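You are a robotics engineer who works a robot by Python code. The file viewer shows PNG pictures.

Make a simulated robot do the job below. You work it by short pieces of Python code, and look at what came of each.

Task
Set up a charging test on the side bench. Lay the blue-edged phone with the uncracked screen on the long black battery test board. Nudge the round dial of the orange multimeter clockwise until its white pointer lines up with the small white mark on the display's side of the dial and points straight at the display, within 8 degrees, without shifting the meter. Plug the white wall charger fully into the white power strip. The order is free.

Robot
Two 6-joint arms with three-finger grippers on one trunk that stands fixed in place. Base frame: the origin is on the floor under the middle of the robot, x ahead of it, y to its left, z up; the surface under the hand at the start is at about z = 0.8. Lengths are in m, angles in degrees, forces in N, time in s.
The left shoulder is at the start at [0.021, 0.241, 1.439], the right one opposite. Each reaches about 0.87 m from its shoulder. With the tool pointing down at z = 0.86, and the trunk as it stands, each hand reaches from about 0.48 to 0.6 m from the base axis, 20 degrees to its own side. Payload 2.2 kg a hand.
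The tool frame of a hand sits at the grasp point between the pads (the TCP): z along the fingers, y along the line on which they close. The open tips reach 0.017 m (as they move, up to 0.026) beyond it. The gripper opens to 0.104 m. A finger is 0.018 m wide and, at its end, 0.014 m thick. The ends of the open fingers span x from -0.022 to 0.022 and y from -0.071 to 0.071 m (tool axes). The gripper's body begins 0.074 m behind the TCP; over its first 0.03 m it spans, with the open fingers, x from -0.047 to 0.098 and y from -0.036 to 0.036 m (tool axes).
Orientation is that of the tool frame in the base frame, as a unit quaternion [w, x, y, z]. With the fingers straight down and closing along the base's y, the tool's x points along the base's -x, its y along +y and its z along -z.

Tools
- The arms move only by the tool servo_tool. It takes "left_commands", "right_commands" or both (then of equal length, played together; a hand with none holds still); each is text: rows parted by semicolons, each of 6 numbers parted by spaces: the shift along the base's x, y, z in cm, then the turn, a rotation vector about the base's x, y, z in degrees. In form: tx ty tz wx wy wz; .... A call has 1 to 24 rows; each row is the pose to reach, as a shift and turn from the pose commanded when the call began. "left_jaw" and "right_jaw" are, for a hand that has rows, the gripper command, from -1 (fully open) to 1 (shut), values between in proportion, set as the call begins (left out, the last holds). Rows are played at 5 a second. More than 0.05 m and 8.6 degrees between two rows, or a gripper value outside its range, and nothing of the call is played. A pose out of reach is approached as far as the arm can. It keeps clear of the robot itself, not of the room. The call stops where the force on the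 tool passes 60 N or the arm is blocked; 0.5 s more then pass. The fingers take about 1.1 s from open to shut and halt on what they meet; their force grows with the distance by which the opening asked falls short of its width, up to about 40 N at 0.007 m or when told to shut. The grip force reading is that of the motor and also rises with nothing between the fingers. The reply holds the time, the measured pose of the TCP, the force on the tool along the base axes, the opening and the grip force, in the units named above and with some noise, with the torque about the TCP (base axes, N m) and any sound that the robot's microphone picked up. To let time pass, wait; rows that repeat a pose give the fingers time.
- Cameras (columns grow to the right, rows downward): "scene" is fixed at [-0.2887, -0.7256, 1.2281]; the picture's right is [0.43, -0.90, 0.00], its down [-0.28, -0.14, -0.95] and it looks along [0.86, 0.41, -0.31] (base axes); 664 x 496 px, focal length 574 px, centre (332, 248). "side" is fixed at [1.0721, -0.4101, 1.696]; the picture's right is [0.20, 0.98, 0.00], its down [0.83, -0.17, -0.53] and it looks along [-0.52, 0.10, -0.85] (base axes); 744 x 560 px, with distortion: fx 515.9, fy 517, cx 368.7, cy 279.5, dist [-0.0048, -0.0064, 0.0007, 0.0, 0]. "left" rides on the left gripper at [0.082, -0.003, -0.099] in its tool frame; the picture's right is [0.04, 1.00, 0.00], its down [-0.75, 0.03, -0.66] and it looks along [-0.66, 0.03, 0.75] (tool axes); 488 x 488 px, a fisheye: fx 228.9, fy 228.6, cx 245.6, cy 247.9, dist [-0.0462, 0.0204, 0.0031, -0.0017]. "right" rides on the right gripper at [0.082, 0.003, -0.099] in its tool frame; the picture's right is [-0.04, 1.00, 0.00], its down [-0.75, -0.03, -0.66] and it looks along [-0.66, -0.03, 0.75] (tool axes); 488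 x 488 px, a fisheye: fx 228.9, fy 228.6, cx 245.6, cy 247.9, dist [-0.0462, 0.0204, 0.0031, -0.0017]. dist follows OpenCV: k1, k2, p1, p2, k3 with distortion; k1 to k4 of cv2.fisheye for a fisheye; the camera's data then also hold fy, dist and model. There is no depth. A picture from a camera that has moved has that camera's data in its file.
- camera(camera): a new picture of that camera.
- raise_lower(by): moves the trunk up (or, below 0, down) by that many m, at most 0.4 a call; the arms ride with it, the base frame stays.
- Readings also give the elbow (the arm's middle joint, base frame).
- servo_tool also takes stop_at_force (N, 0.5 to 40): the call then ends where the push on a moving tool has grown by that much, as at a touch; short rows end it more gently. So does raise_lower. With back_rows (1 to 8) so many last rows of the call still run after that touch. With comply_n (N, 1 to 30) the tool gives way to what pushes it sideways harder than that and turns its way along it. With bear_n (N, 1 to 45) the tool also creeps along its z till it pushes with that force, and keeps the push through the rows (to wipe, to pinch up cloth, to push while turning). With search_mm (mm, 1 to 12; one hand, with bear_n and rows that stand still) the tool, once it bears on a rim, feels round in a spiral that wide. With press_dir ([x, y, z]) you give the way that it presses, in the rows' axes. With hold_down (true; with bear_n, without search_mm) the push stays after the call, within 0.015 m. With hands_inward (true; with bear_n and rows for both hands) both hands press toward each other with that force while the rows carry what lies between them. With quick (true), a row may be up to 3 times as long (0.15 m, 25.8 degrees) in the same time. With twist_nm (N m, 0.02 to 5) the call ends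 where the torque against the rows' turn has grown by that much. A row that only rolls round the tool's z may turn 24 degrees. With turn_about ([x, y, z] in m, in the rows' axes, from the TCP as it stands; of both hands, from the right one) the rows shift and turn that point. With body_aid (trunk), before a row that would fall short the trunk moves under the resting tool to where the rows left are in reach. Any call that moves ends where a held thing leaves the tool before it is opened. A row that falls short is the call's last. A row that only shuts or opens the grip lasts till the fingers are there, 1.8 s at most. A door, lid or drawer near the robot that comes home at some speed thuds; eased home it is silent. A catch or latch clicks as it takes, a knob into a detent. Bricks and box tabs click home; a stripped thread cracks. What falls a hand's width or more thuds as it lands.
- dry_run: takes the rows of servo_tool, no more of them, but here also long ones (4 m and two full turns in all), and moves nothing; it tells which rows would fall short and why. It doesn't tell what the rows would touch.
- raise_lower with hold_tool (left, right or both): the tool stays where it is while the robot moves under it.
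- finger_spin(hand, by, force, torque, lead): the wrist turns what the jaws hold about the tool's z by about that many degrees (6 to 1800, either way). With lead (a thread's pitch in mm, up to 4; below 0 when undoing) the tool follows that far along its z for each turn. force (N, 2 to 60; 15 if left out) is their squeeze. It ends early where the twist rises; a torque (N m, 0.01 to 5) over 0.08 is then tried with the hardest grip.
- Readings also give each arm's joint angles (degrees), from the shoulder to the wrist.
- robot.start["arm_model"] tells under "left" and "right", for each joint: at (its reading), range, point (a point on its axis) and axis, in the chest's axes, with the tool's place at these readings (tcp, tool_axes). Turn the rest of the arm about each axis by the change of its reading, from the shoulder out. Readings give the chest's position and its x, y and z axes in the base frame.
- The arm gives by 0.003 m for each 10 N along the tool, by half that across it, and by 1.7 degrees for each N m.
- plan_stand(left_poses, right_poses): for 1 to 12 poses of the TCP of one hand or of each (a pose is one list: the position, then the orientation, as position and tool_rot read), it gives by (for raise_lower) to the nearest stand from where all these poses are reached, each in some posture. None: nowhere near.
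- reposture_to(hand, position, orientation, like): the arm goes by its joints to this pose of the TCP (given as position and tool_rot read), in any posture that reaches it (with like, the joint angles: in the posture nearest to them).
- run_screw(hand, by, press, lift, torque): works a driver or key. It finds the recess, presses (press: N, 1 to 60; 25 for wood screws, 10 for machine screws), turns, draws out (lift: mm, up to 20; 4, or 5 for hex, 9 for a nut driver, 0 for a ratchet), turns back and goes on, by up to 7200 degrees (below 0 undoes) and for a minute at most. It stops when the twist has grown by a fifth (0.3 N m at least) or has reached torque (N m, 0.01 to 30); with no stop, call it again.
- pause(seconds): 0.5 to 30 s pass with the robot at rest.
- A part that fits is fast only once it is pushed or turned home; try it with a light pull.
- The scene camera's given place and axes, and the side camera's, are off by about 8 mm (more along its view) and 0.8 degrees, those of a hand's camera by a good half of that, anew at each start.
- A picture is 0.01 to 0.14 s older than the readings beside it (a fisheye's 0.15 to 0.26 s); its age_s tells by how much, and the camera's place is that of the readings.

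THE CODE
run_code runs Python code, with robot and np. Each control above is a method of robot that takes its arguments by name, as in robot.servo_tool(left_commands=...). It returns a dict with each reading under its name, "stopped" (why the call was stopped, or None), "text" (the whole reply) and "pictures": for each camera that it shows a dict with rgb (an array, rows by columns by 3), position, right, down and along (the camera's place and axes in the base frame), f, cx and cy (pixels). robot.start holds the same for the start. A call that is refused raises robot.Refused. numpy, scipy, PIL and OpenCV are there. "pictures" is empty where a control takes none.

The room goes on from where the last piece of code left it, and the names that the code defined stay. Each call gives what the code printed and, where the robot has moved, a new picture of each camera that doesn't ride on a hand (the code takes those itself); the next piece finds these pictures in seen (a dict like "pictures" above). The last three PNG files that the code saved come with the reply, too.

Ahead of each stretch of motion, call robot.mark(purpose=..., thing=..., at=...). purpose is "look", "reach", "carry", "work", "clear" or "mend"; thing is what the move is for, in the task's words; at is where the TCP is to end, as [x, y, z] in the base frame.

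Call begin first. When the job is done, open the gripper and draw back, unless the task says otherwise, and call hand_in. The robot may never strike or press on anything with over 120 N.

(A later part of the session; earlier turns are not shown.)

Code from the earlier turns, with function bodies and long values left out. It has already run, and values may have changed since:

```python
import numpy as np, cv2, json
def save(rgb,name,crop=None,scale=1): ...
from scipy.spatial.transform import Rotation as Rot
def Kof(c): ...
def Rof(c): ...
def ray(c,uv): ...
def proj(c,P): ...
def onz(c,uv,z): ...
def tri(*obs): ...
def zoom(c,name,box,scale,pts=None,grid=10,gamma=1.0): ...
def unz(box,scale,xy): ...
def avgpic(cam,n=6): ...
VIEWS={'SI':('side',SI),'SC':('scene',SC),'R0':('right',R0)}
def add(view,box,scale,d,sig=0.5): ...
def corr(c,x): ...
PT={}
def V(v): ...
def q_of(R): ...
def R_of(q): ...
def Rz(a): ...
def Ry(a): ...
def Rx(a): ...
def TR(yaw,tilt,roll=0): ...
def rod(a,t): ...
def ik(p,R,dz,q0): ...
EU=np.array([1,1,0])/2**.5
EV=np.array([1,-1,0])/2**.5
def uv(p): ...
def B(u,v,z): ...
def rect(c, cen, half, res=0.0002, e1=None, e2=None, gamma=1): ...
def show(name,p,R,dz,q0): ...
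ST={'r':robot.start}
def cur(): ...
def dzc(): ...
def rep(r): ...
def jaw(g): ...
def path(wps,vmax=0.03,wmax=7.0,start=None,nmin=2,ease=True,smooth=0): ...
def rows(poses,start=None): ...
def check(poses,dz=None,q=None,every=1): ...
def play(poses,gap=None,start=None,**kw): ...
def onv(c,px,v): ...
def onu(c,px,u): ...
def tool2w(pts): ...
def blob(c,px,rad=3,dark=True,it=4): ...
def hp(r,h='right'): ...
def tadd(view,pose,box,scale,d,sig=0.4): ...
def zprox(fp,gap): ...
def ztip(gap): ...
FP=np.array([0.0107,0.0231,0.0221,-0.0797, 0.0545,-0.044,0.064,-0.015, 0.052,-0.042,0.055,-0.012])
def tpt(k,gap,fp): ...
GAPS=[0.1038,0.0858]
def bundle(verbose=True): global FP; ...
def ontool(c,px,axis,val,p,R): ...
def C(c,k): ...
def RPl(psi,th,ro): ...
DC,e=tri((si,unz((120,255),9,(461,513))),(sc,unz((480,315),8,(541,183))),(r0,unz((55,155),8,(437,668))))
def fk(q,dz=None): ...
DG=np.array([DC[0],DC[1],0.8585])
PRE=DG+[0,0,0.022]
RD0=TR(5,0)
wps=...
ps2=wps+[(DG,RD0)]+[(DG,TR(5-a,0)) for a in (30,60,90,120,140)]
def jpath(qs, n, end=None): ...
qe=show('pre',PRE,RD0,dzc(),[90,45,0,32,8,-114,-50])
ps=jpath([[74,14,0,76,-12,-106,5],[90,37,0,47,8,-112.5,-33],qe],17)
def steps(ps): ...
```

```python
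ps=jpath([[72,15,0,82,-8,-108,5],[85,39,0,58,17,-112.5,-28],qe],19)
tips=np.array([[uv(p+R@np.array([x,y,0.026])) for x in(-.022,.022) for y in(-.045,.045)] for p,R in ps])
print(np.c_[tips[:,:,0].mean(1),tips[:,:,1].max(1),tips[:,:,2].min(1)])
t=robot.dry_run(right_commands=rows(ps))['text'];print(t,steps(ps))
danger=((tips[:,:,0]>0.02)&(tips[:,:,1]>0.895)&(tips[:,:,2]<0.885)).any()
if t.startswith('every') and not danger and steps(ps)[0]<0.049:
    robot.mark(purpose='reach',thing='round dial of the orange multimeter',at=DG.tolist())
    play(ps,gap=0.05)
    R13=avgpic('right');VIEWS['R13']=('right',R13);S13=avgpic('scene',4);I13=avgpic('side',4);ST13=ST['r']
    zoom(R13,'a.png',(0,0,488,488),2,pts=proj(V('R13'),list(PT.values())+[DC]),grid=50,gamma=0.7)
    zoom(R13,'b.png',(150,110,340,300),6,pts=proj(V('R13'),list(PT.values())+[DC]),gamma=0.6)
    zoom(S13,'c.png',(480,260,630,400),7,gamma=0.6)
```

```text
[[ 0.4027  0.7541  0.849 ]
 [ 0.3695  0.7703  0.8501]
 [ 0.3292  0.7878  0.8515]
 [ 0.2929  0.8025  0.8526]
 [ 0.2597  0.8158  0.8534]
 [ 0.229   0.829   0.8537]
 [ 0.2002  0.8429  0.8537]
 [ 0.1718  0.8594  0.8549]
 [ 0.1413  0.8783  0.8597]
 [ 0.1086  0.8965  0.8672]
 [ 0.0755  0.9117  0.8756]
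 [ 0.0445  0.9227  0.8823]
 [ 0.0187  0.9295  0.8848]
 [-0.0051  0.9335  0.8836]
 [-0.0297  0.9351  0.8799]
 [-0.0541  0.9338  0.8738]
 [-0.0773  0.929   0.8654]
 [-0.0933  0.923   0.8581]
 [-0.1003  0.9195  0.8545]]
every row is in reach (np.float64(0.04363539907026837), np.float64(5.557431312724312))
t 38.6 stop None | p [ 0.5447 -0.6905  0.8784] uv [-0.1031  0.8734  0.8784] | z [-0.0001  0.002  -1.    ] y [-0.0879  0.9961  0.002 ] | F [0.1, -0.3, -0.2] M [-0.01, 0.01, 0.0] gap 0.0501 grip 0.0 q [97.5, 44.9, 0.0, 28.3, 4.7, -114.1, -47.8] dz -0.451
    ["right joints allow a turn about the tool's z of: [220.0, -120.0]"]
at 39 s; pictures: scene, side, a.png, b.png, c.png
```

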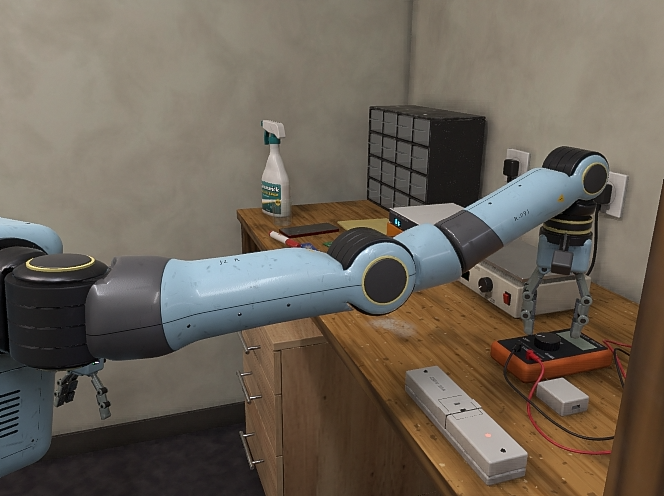

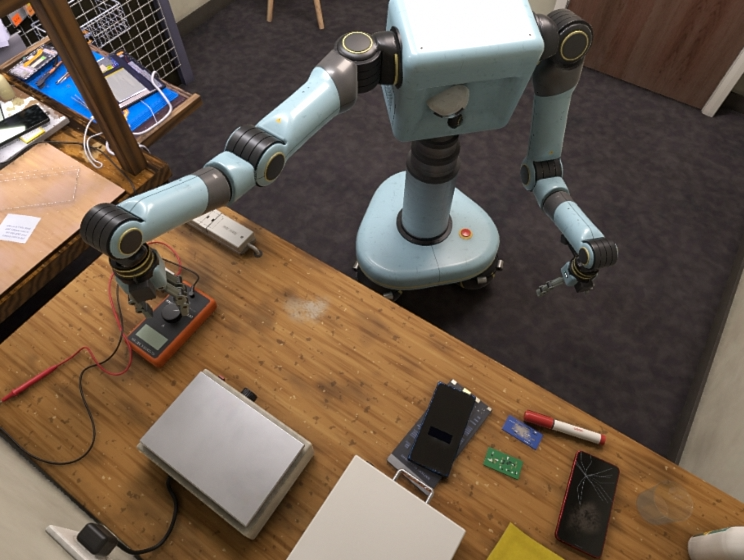

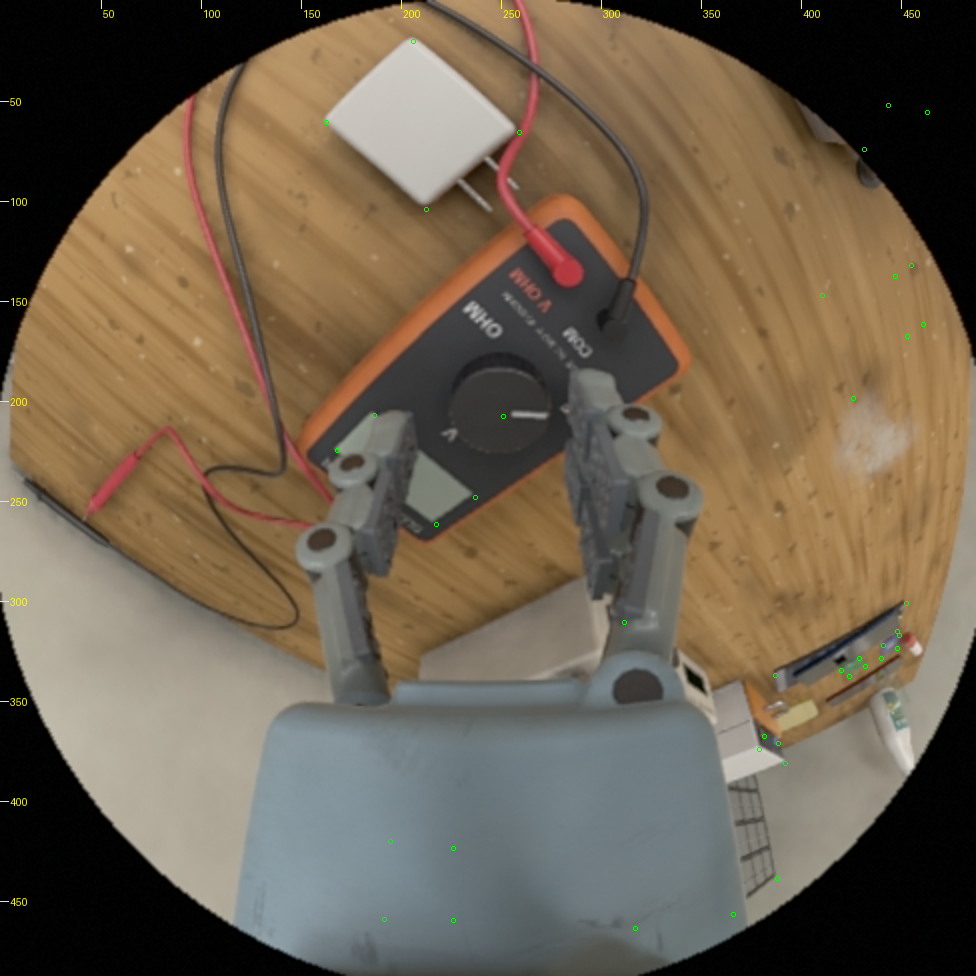

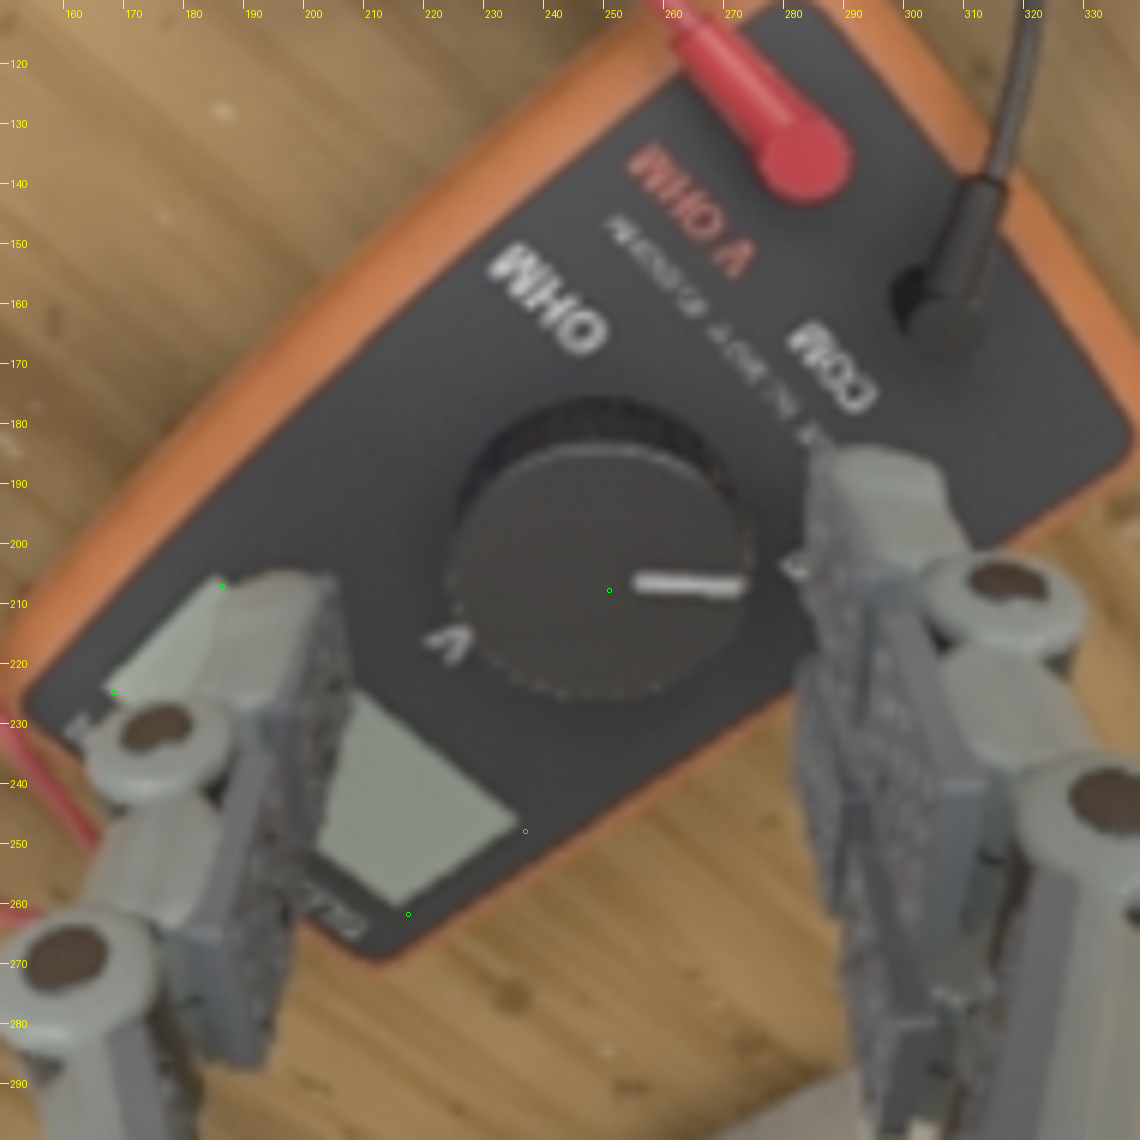

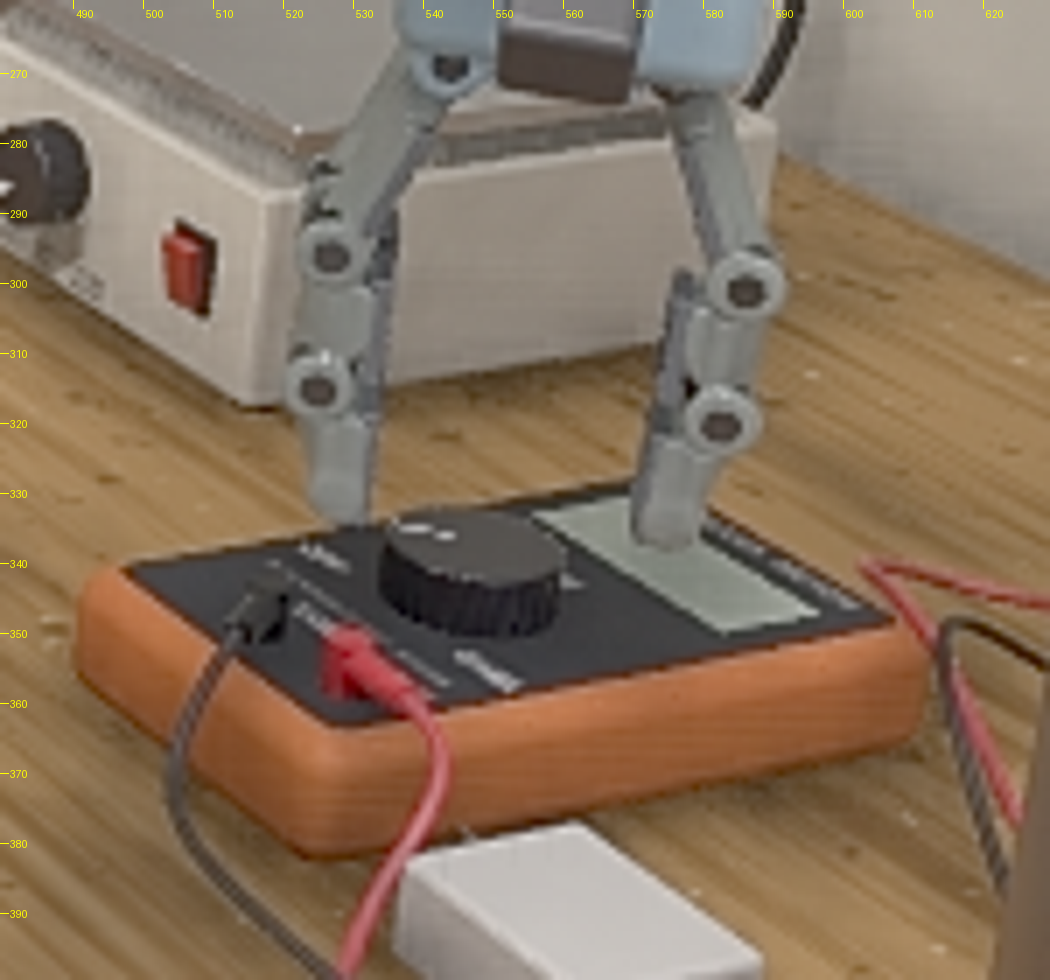

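```python
VIEWS['S13']=('scene',S13)
GAPS.append(0.0501);FP=np.r_[FP,0.037,-0.035,0.037,-0.005]
tadd('R13',hp(ST13),(150,110),6,dict(tdP=(156,727),tpP=(66,960),fdP=(1007,582),fpP=(1117,801)),0.6)
tadd('S13',hp(ST13),(480,260),7,dict(fbP=(450,66),fpP=(330,256),fdP=(317,390),tpP=(747,291),tdP=(721,426)),0.3)
add('R13',(150,110),6,dict(d1=(218,575),d4=(103,685),d2=(520,820),d3=(398,907),dial=(599,568),mark=(450,645)),0.5)
add('SI',(120,255),9,dict(dial=(461,513),mark=(388,637)),0.5);add('SC',(480,315),8,dict(dial=(541,183),mark=(652,226)),0.6);add('R0',(55,155),8,dict(dial=(437,668)),0.6)
zoom(R13,'a.png',(150,5,290,125),8,gamma=0.8)
```

```text
at 39 s; pictures: a.png
```

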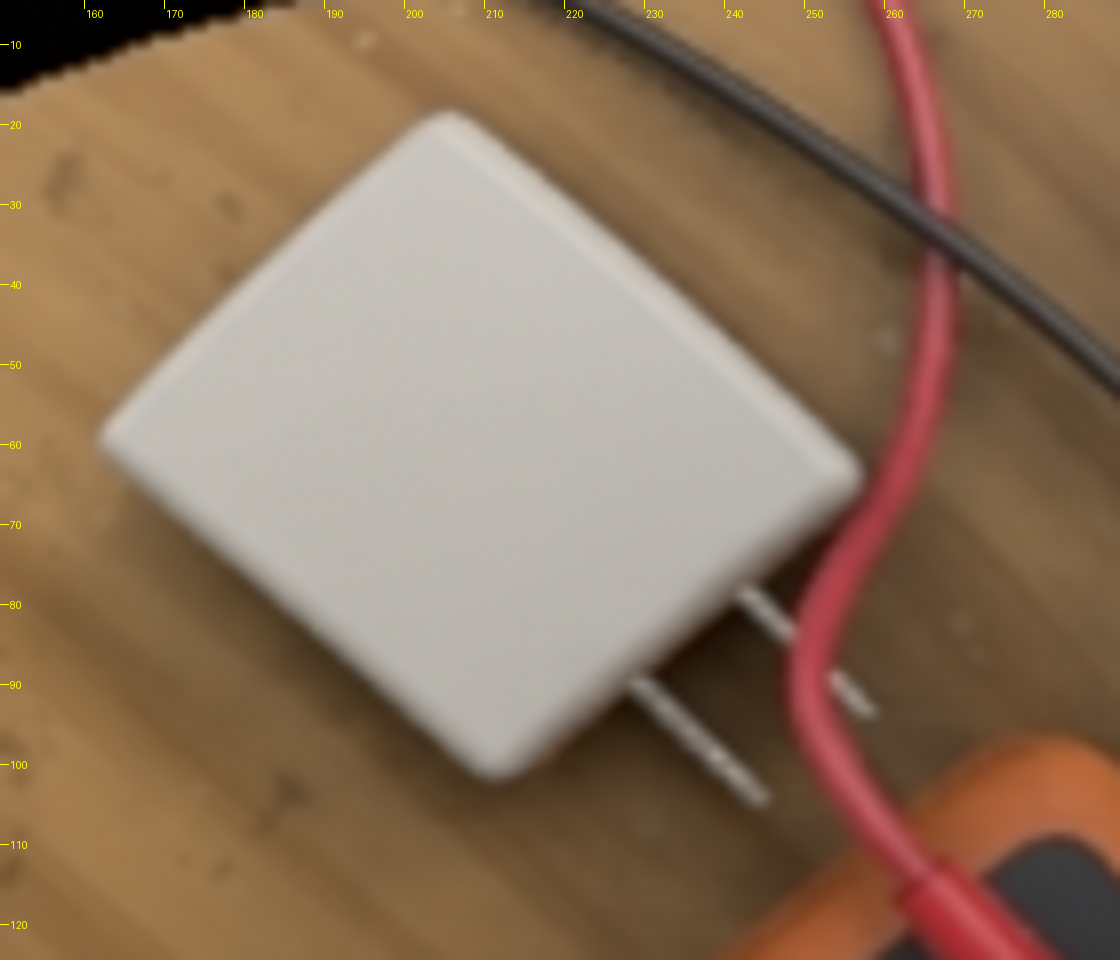

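```python
add('R13',(150,5),8,dict(c1=(448,100),c2=(88,438),c3=(495,793),c4=(873,477)),1.2)
bundle()
for n in ['dial','mark','d1','d2','d3','d4','spot','slot1','slot2','c1','c2','c3','c4']: print(n,uv(PT[n]))
r13=V('R13');DC=PT['dial'].copy()
im=rect(r13,DC,0.045,res=0.0001,gamma=0.55).astype(np.uint8).copy()
cv2.circle(im,(450,450),175,(0,255,0),1);cv2.circle(im,(450,450),2,(0,255,0),1);save(im,'a.png')
pa,pb=[onz(r13,unz((150,110),6,x),DC[2]+0.001) for x in [(634,581),(745,588)]]
ang=lambda d:np.degrees(np.arctan2(d[1],d[0]))
print('pointer',ang(pb-pa),ang(pb-DC),'mark',ang(PT['mark']-DC),'meter',ang(PT['d2']-PT['d1']+PT['d3']-PT['d4'])-90)
print('prongs',[uv(onz(r13,unz((150,5),8,x),0.814)) for x in [(635,680),(767,803),(740,590),(875,718)]])
p,R=cur();print('tips',[ontool(V('S13'),unz((480,260),7,x),0,xx,p,R) for x,xx in [((368,527),0.022),((633,546),0.009)]])
cc=np.mean([PT['c%d'%i] for i in (1,2,3,4)],0)
save(rect(r13,cc,0.07,res=0.00016,gamma=0.8),'b.png')
```

```text
side [-5.356  -4.2499  4.4428] [-0.1601  0.0815  0.1346]
scene [-3.2092 -4.2694 -7.5875] [ 0.1747  0.3518 -0.4525]
right [ 0.4807  4.2421 -6.713 ] [ 0.0497 -0.0744  0.0912]
{'SI': {'rms': 0.26}, 'SC': {'u2': [-1.0, 0.7], 'uv2': [0.6, -1.2], 'rms': 0.33}, 'R0': {'fbP': [-0.2, -1.2], 'rms': 0.37}, 'R1': {'sC': [-1.1, -0.0], 'rms': 0.43}, 'R2': {'uv1': [0.6, -1.1], 'uv2': [0.5, -1.9], 'p1': [0.4, 0.9], 'tdP': [-0.3, 1.0], 'rms': 0.54}, 'SC2': {'rms': 0.43}, 'SI2': {'rms': 0.31}, 'R13': {'c1': [0.0, 1.4], 'c2': [1.2, 0.0], 'rms': 0.49}, 'S13': {'rms': 0.26}}
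FP [ 0.0104  0.0234  0.022  -0.0798  0.0535 -0.0443  0.0631 -0.0156  0.0496 -0.0399  0.055  -0.0099  0.0401 -0.0345  0.0394 -0.0042]
dial [-0.1024  0.87    0.842 ]
mark [-0.1019  0.8973  0.8295]
d1 [-0.1314  0.9118  0.8299]
d2 [-0.0728  0.912   0.8298]
d3 [-0.073   0.9382  0.8299]
d4 [-0.1319  0.9378  0.83  ]
spot [-0.2535  0.6068  0.7996]
slot1 [-0.208   0.6598  0.8309]
slot2 [-0.1936  0.6598  0.8307]
c1 [-0.2227  0.7987  0.8212]
c2 [-0.2233  0.8398  0.8214]
c3 [-0.1725  0.8407  0.8214]
c4 [-0.1724  0.7984  0.8213]
pointer 89.01652839548477 86.92943976125864 mark -43.93433899363518 meter -45.26492167532019
prongs [array([-0.1719,  0.826 ,  0.814 ]), array([-0.1552,  0.8258,  0.814 ]), array([-0.172 ,  0.8135,  0.814 ]), array([-0.155 ,  0.8131,  0.814 ])]
tips [array([0.022 , 0.0255, 0.0254]), array([ 0.009 , -0.0268,  0.0261])]
at 39 s; pictures: a.png, b.png
```

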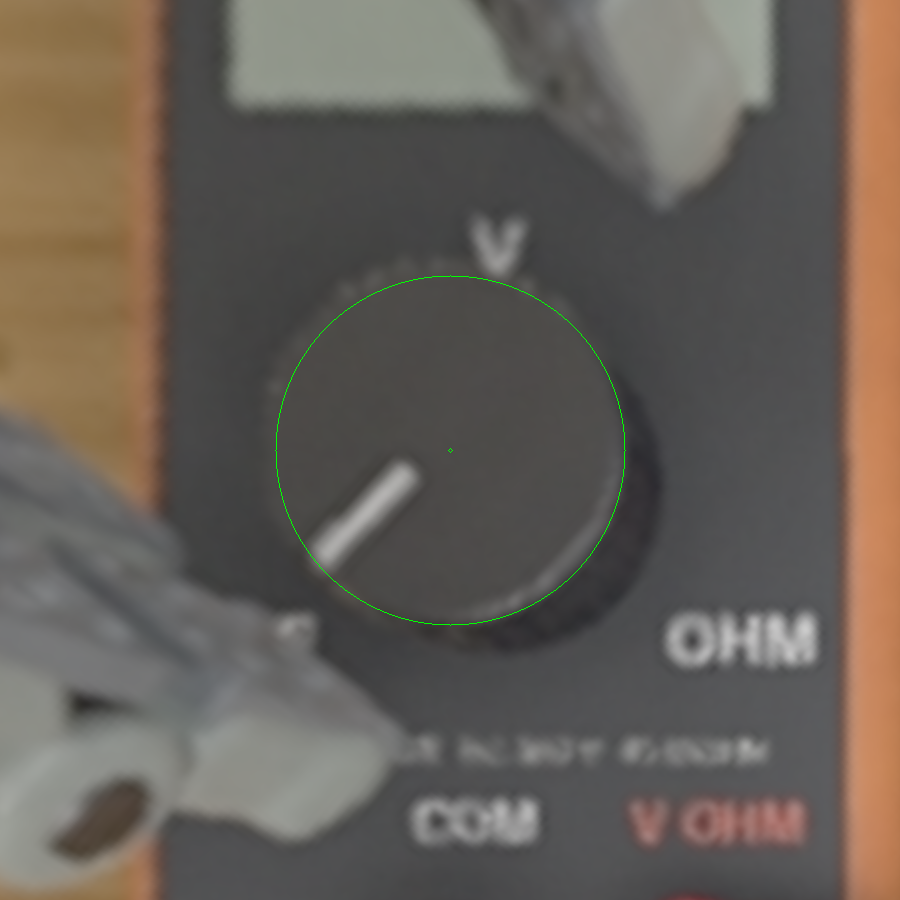

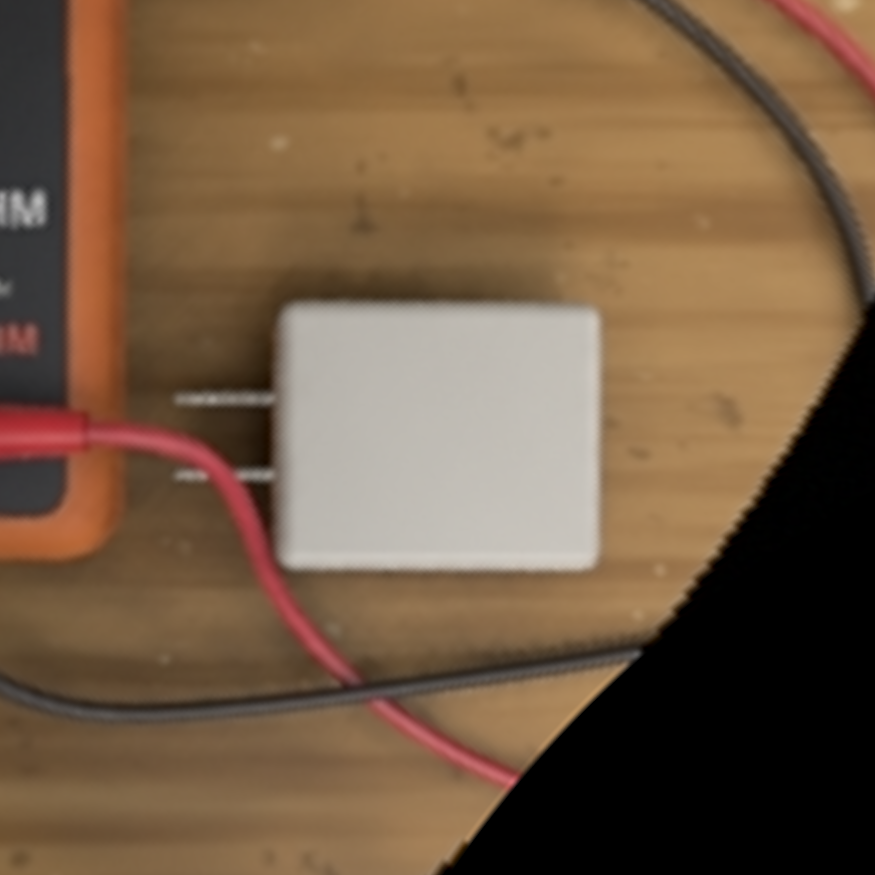

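```python
DG=B(-0.1019,0.8704,0.8590)
robot.mark(purpose='reach',thing='round dial of the orange multimeter',at=DG.tolist())
play(path([(DG+[0,0,0.01],RD0),(DG,RD0)],vmax=0.008),gap=0.046,stop_at_force=6)
R14=avgpic('right',3);S14=avgpic('scene',3)
p,R=cur();print(uv(p)-uv(DG))
def dialview(c,name):
    im=rect(C(c,'right'),[DG[0],DG[1],0.843],0.045,res=0.0001,gamma=0.55).astype(np.uint8).copy()
    cv2.circle(im,(450,450),175,(0,255,0),1);cv2.circle(im,(450,450),2,(0,255,0),1);save(im,name)
dialview(R14,'a.png')
zoom(S14,'c.png',(480,270,630,400),7,gamma=0.6)
```

```text
t 40.1 stop None | p [ 0.5437 -0.687   0.8604] uv [-0.1013  0.8702  0.8604] | z [-0.0001  0.002  -1.    ] y [-0.0879  0.9961  0.002 ] | F [0.1, -0.4, 0.0] M [-0.01, 0.02, -0.02] gap 0.0461 grip 0.1 q [91.7, 45.6, 0.0, 33.6, 9.3, -115.2, -46.1] dz -0.450
    ["right joints allow a turn about the tool's z of: [210.0, -120.0]"]
[ 0.0006 -0.0002  0.0014]
at 40 s; pictures: scene, side, a.png, c.png
```

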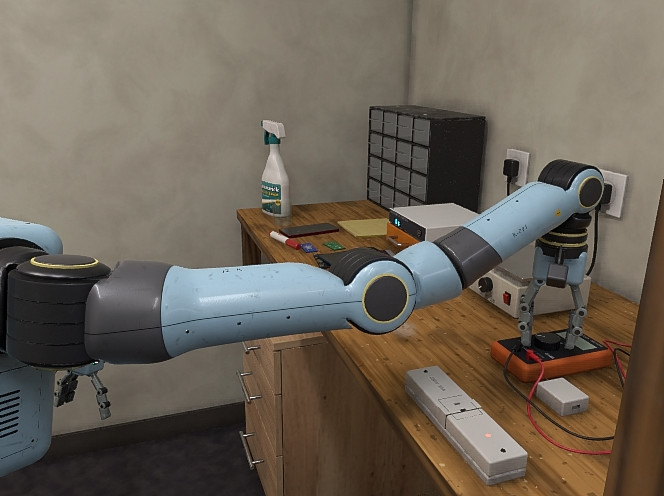

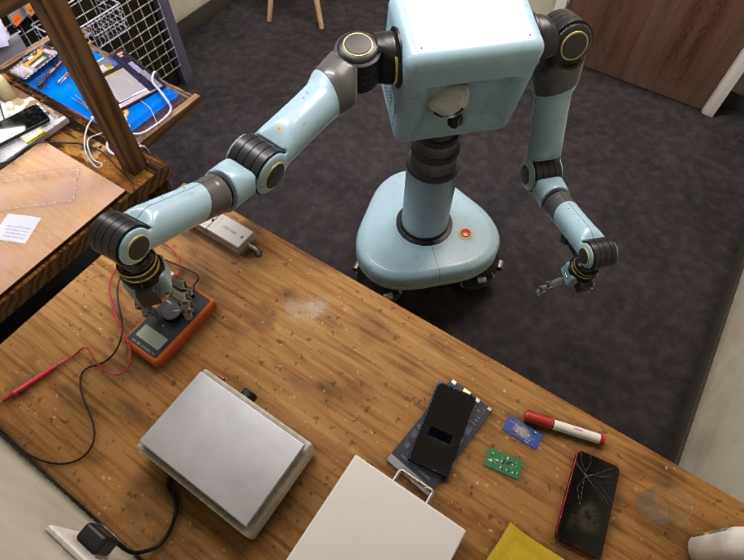

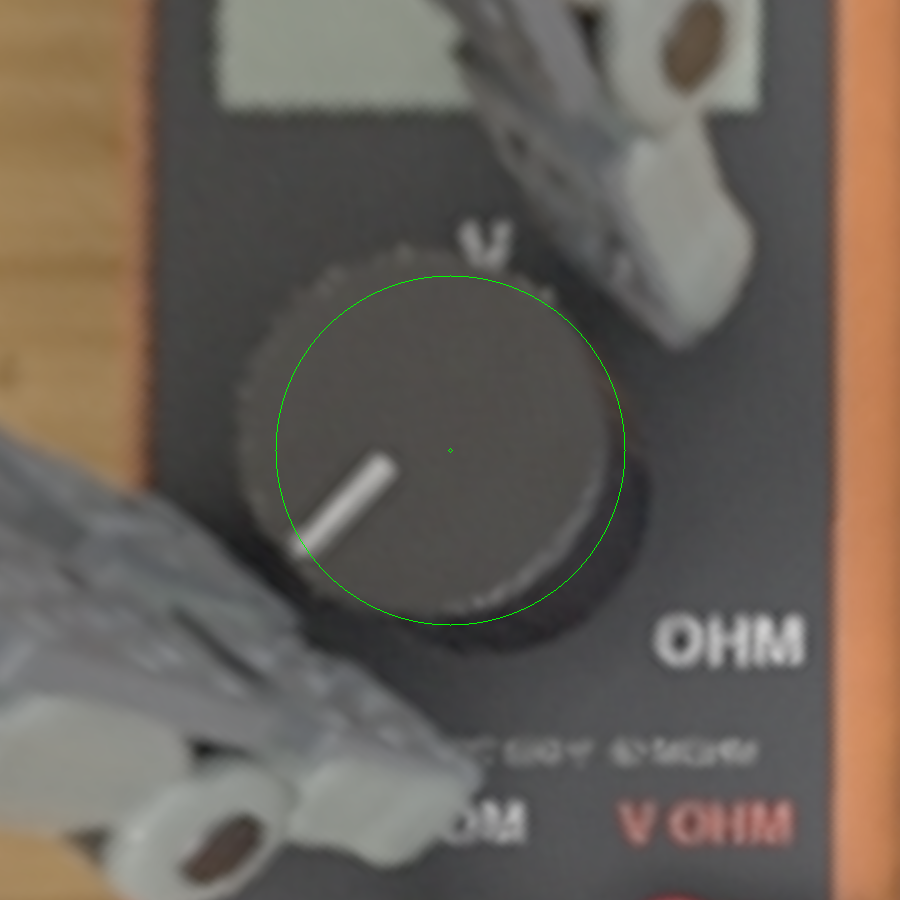

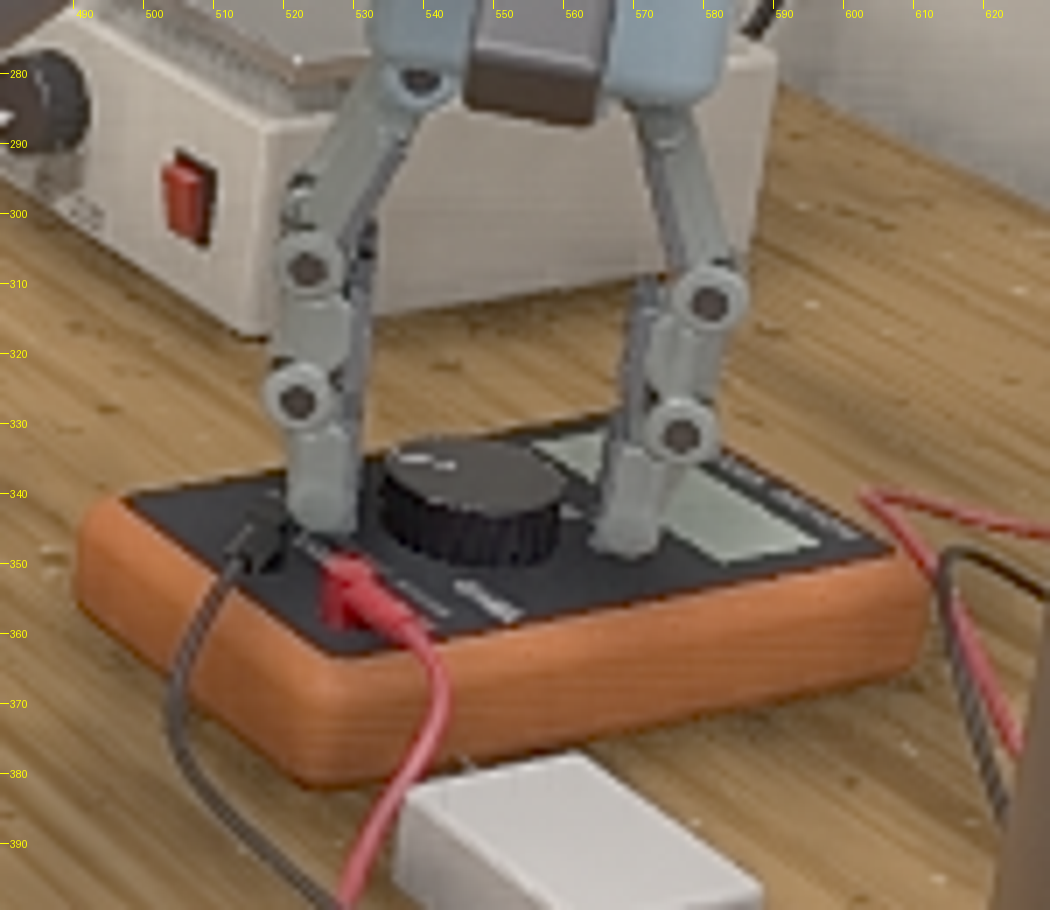

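```python
R14b=avgpic('right',6);S14b=avgpic('scene',4);I14b=avgpic('side',4);ST14=ST['r']
print(R14['age_s'],R14b['age_s'],R14['position'],R14b['position'],R14['along'],R14b['along'],R13['along'])
for st in (ST13,ST14):
    p,R,g=hp(st);print(proj(V('SC'),p+R@tpt('fbP',g,FP)),fk(st['right_joint angles'])[0]-p,fk(st['right_joint angles'])[1][:,2])
print(blob(S13,(543.8,268.9)),blob(S14,(539.6,280.5)),blob(S14b,(539.6,280.5)))
print([blob(S13,unz((480,260),7,x)) for x in [(317,390),(721,426)]],[blob(S14b,unz((480,270),7,x)) for x in [(297,400),(681,435)]])
dialview(R14b,'a.png')
zoom(R14b,'b.png',(0,0,488,488),2,pts=proj(C(R14b,'right'),list(PT.values())+[DC]),grid=50,gamma=0.7)
zoom(I14b,'c.png',(120,255,230,375),8,gamma=0.6)
```

```text
0.193 0.193 [ 0.4624 -0.6916  0.9592] [ 0.4624 -0.6916  0.9592] [ 0.6549  0.033  -0.7549] [ 0.6549  0.033  -0.7549] [ 0.6566  0.0325 -0.7536]
[[543.5718 268.2882]] [-0.0013  0.0017  0.0013] [ 0.0012  0.0025 -1.    ]
[[539.3223 280.0212]] [-0.0009  0.0018  0.0007] [-0.0004  0.0029 -1.    ]
(np.float64(543.9737593761149), np.float64(269.184038847394)) (np.float64(539.6298790087981), np.float64(281.0387714154014)) (np.float64(539.6358184121079), np.float64(281.0355364267816))
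[(np.float64(524.9773173187224), np.float64(315.3919988668167)), (np.float64(582.5702316855844), np.float64(320.5080839422202))] [(np.float64(522.0596258066765), np.float64(327.0088872366503)), (np.float64(576.8971931007532), np.float64(331.8626703932516))]
at 40 s; pictures: a.png, b.png, c.png
```

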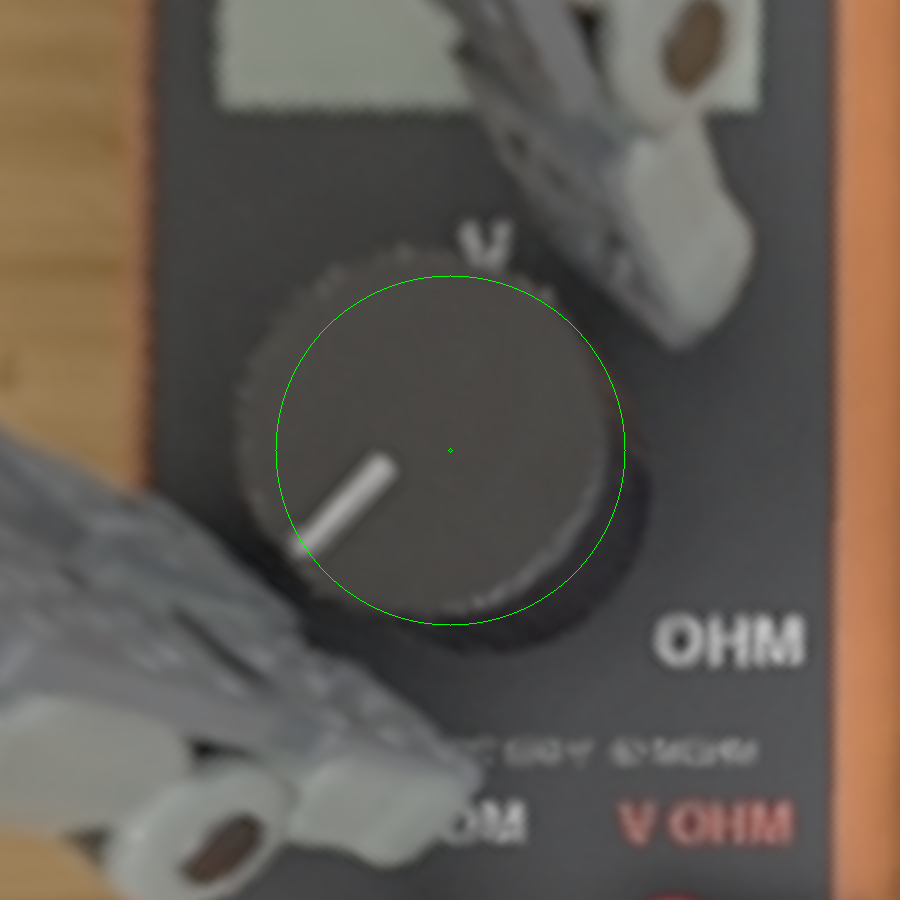

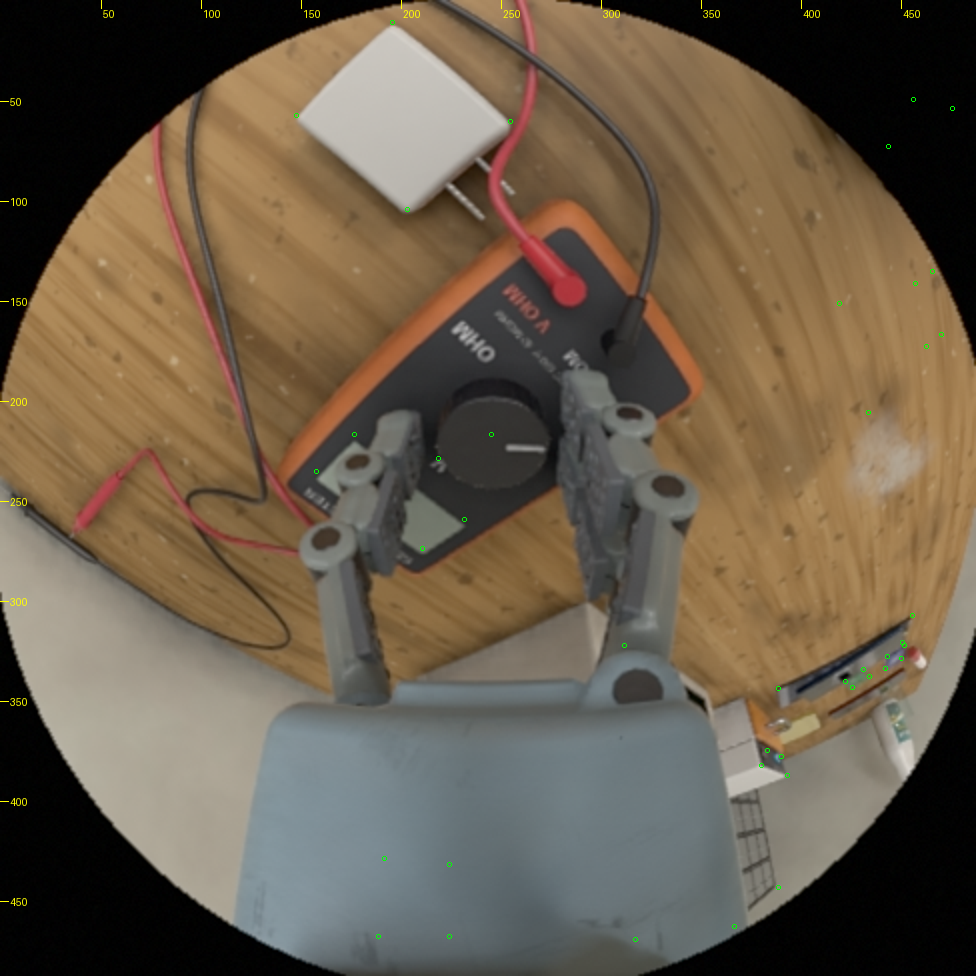

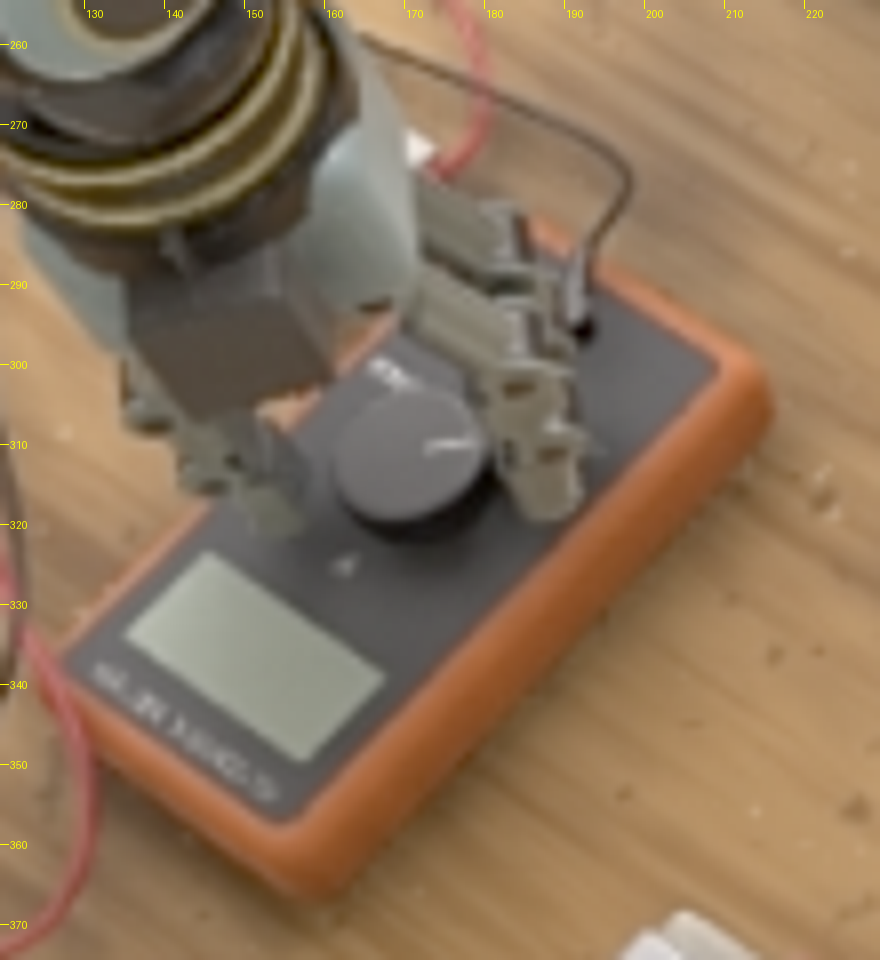

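```python
rep(robot.pause(seconds=0.5));ST15=ST['r']
R15=avgpic('right',6);S15=avgpic('scene',4);I15=avgpic('side',4)
dialview(R15,'a.png')
zoom(R15,'b.png',(130,0,330,290),4,pts=proj(C(R15,'right'),list(PT.values())),gamma=0.7)
zoom(R15,'c.png',(340,290,480,460),7,pts=proj(C(R15,'right'),list(PT.values())),gamma=0.7)
```

```text
t 40.6 stop None | p [ 0.5437 -0.6871  0.8604] uv [-0.1014  0.8703  0.8604] | z [-0.0001  0.002  -1.    ] y [-0.0879  0.9961  0.002 ] | F [0.3, 0.4, 0.7] M [0.01, -0.01, -0.01] gap 0.0461 grip 0.0 q [91.7, 45.6, 0.0, 33.6, 9.3, -115.2, -46.1] dz -0.451
    ['right_mean force: [-0.22, -0.08, -0.52]']
at 41 s; pictures: scene, side, a.png, b.png, c.png
```

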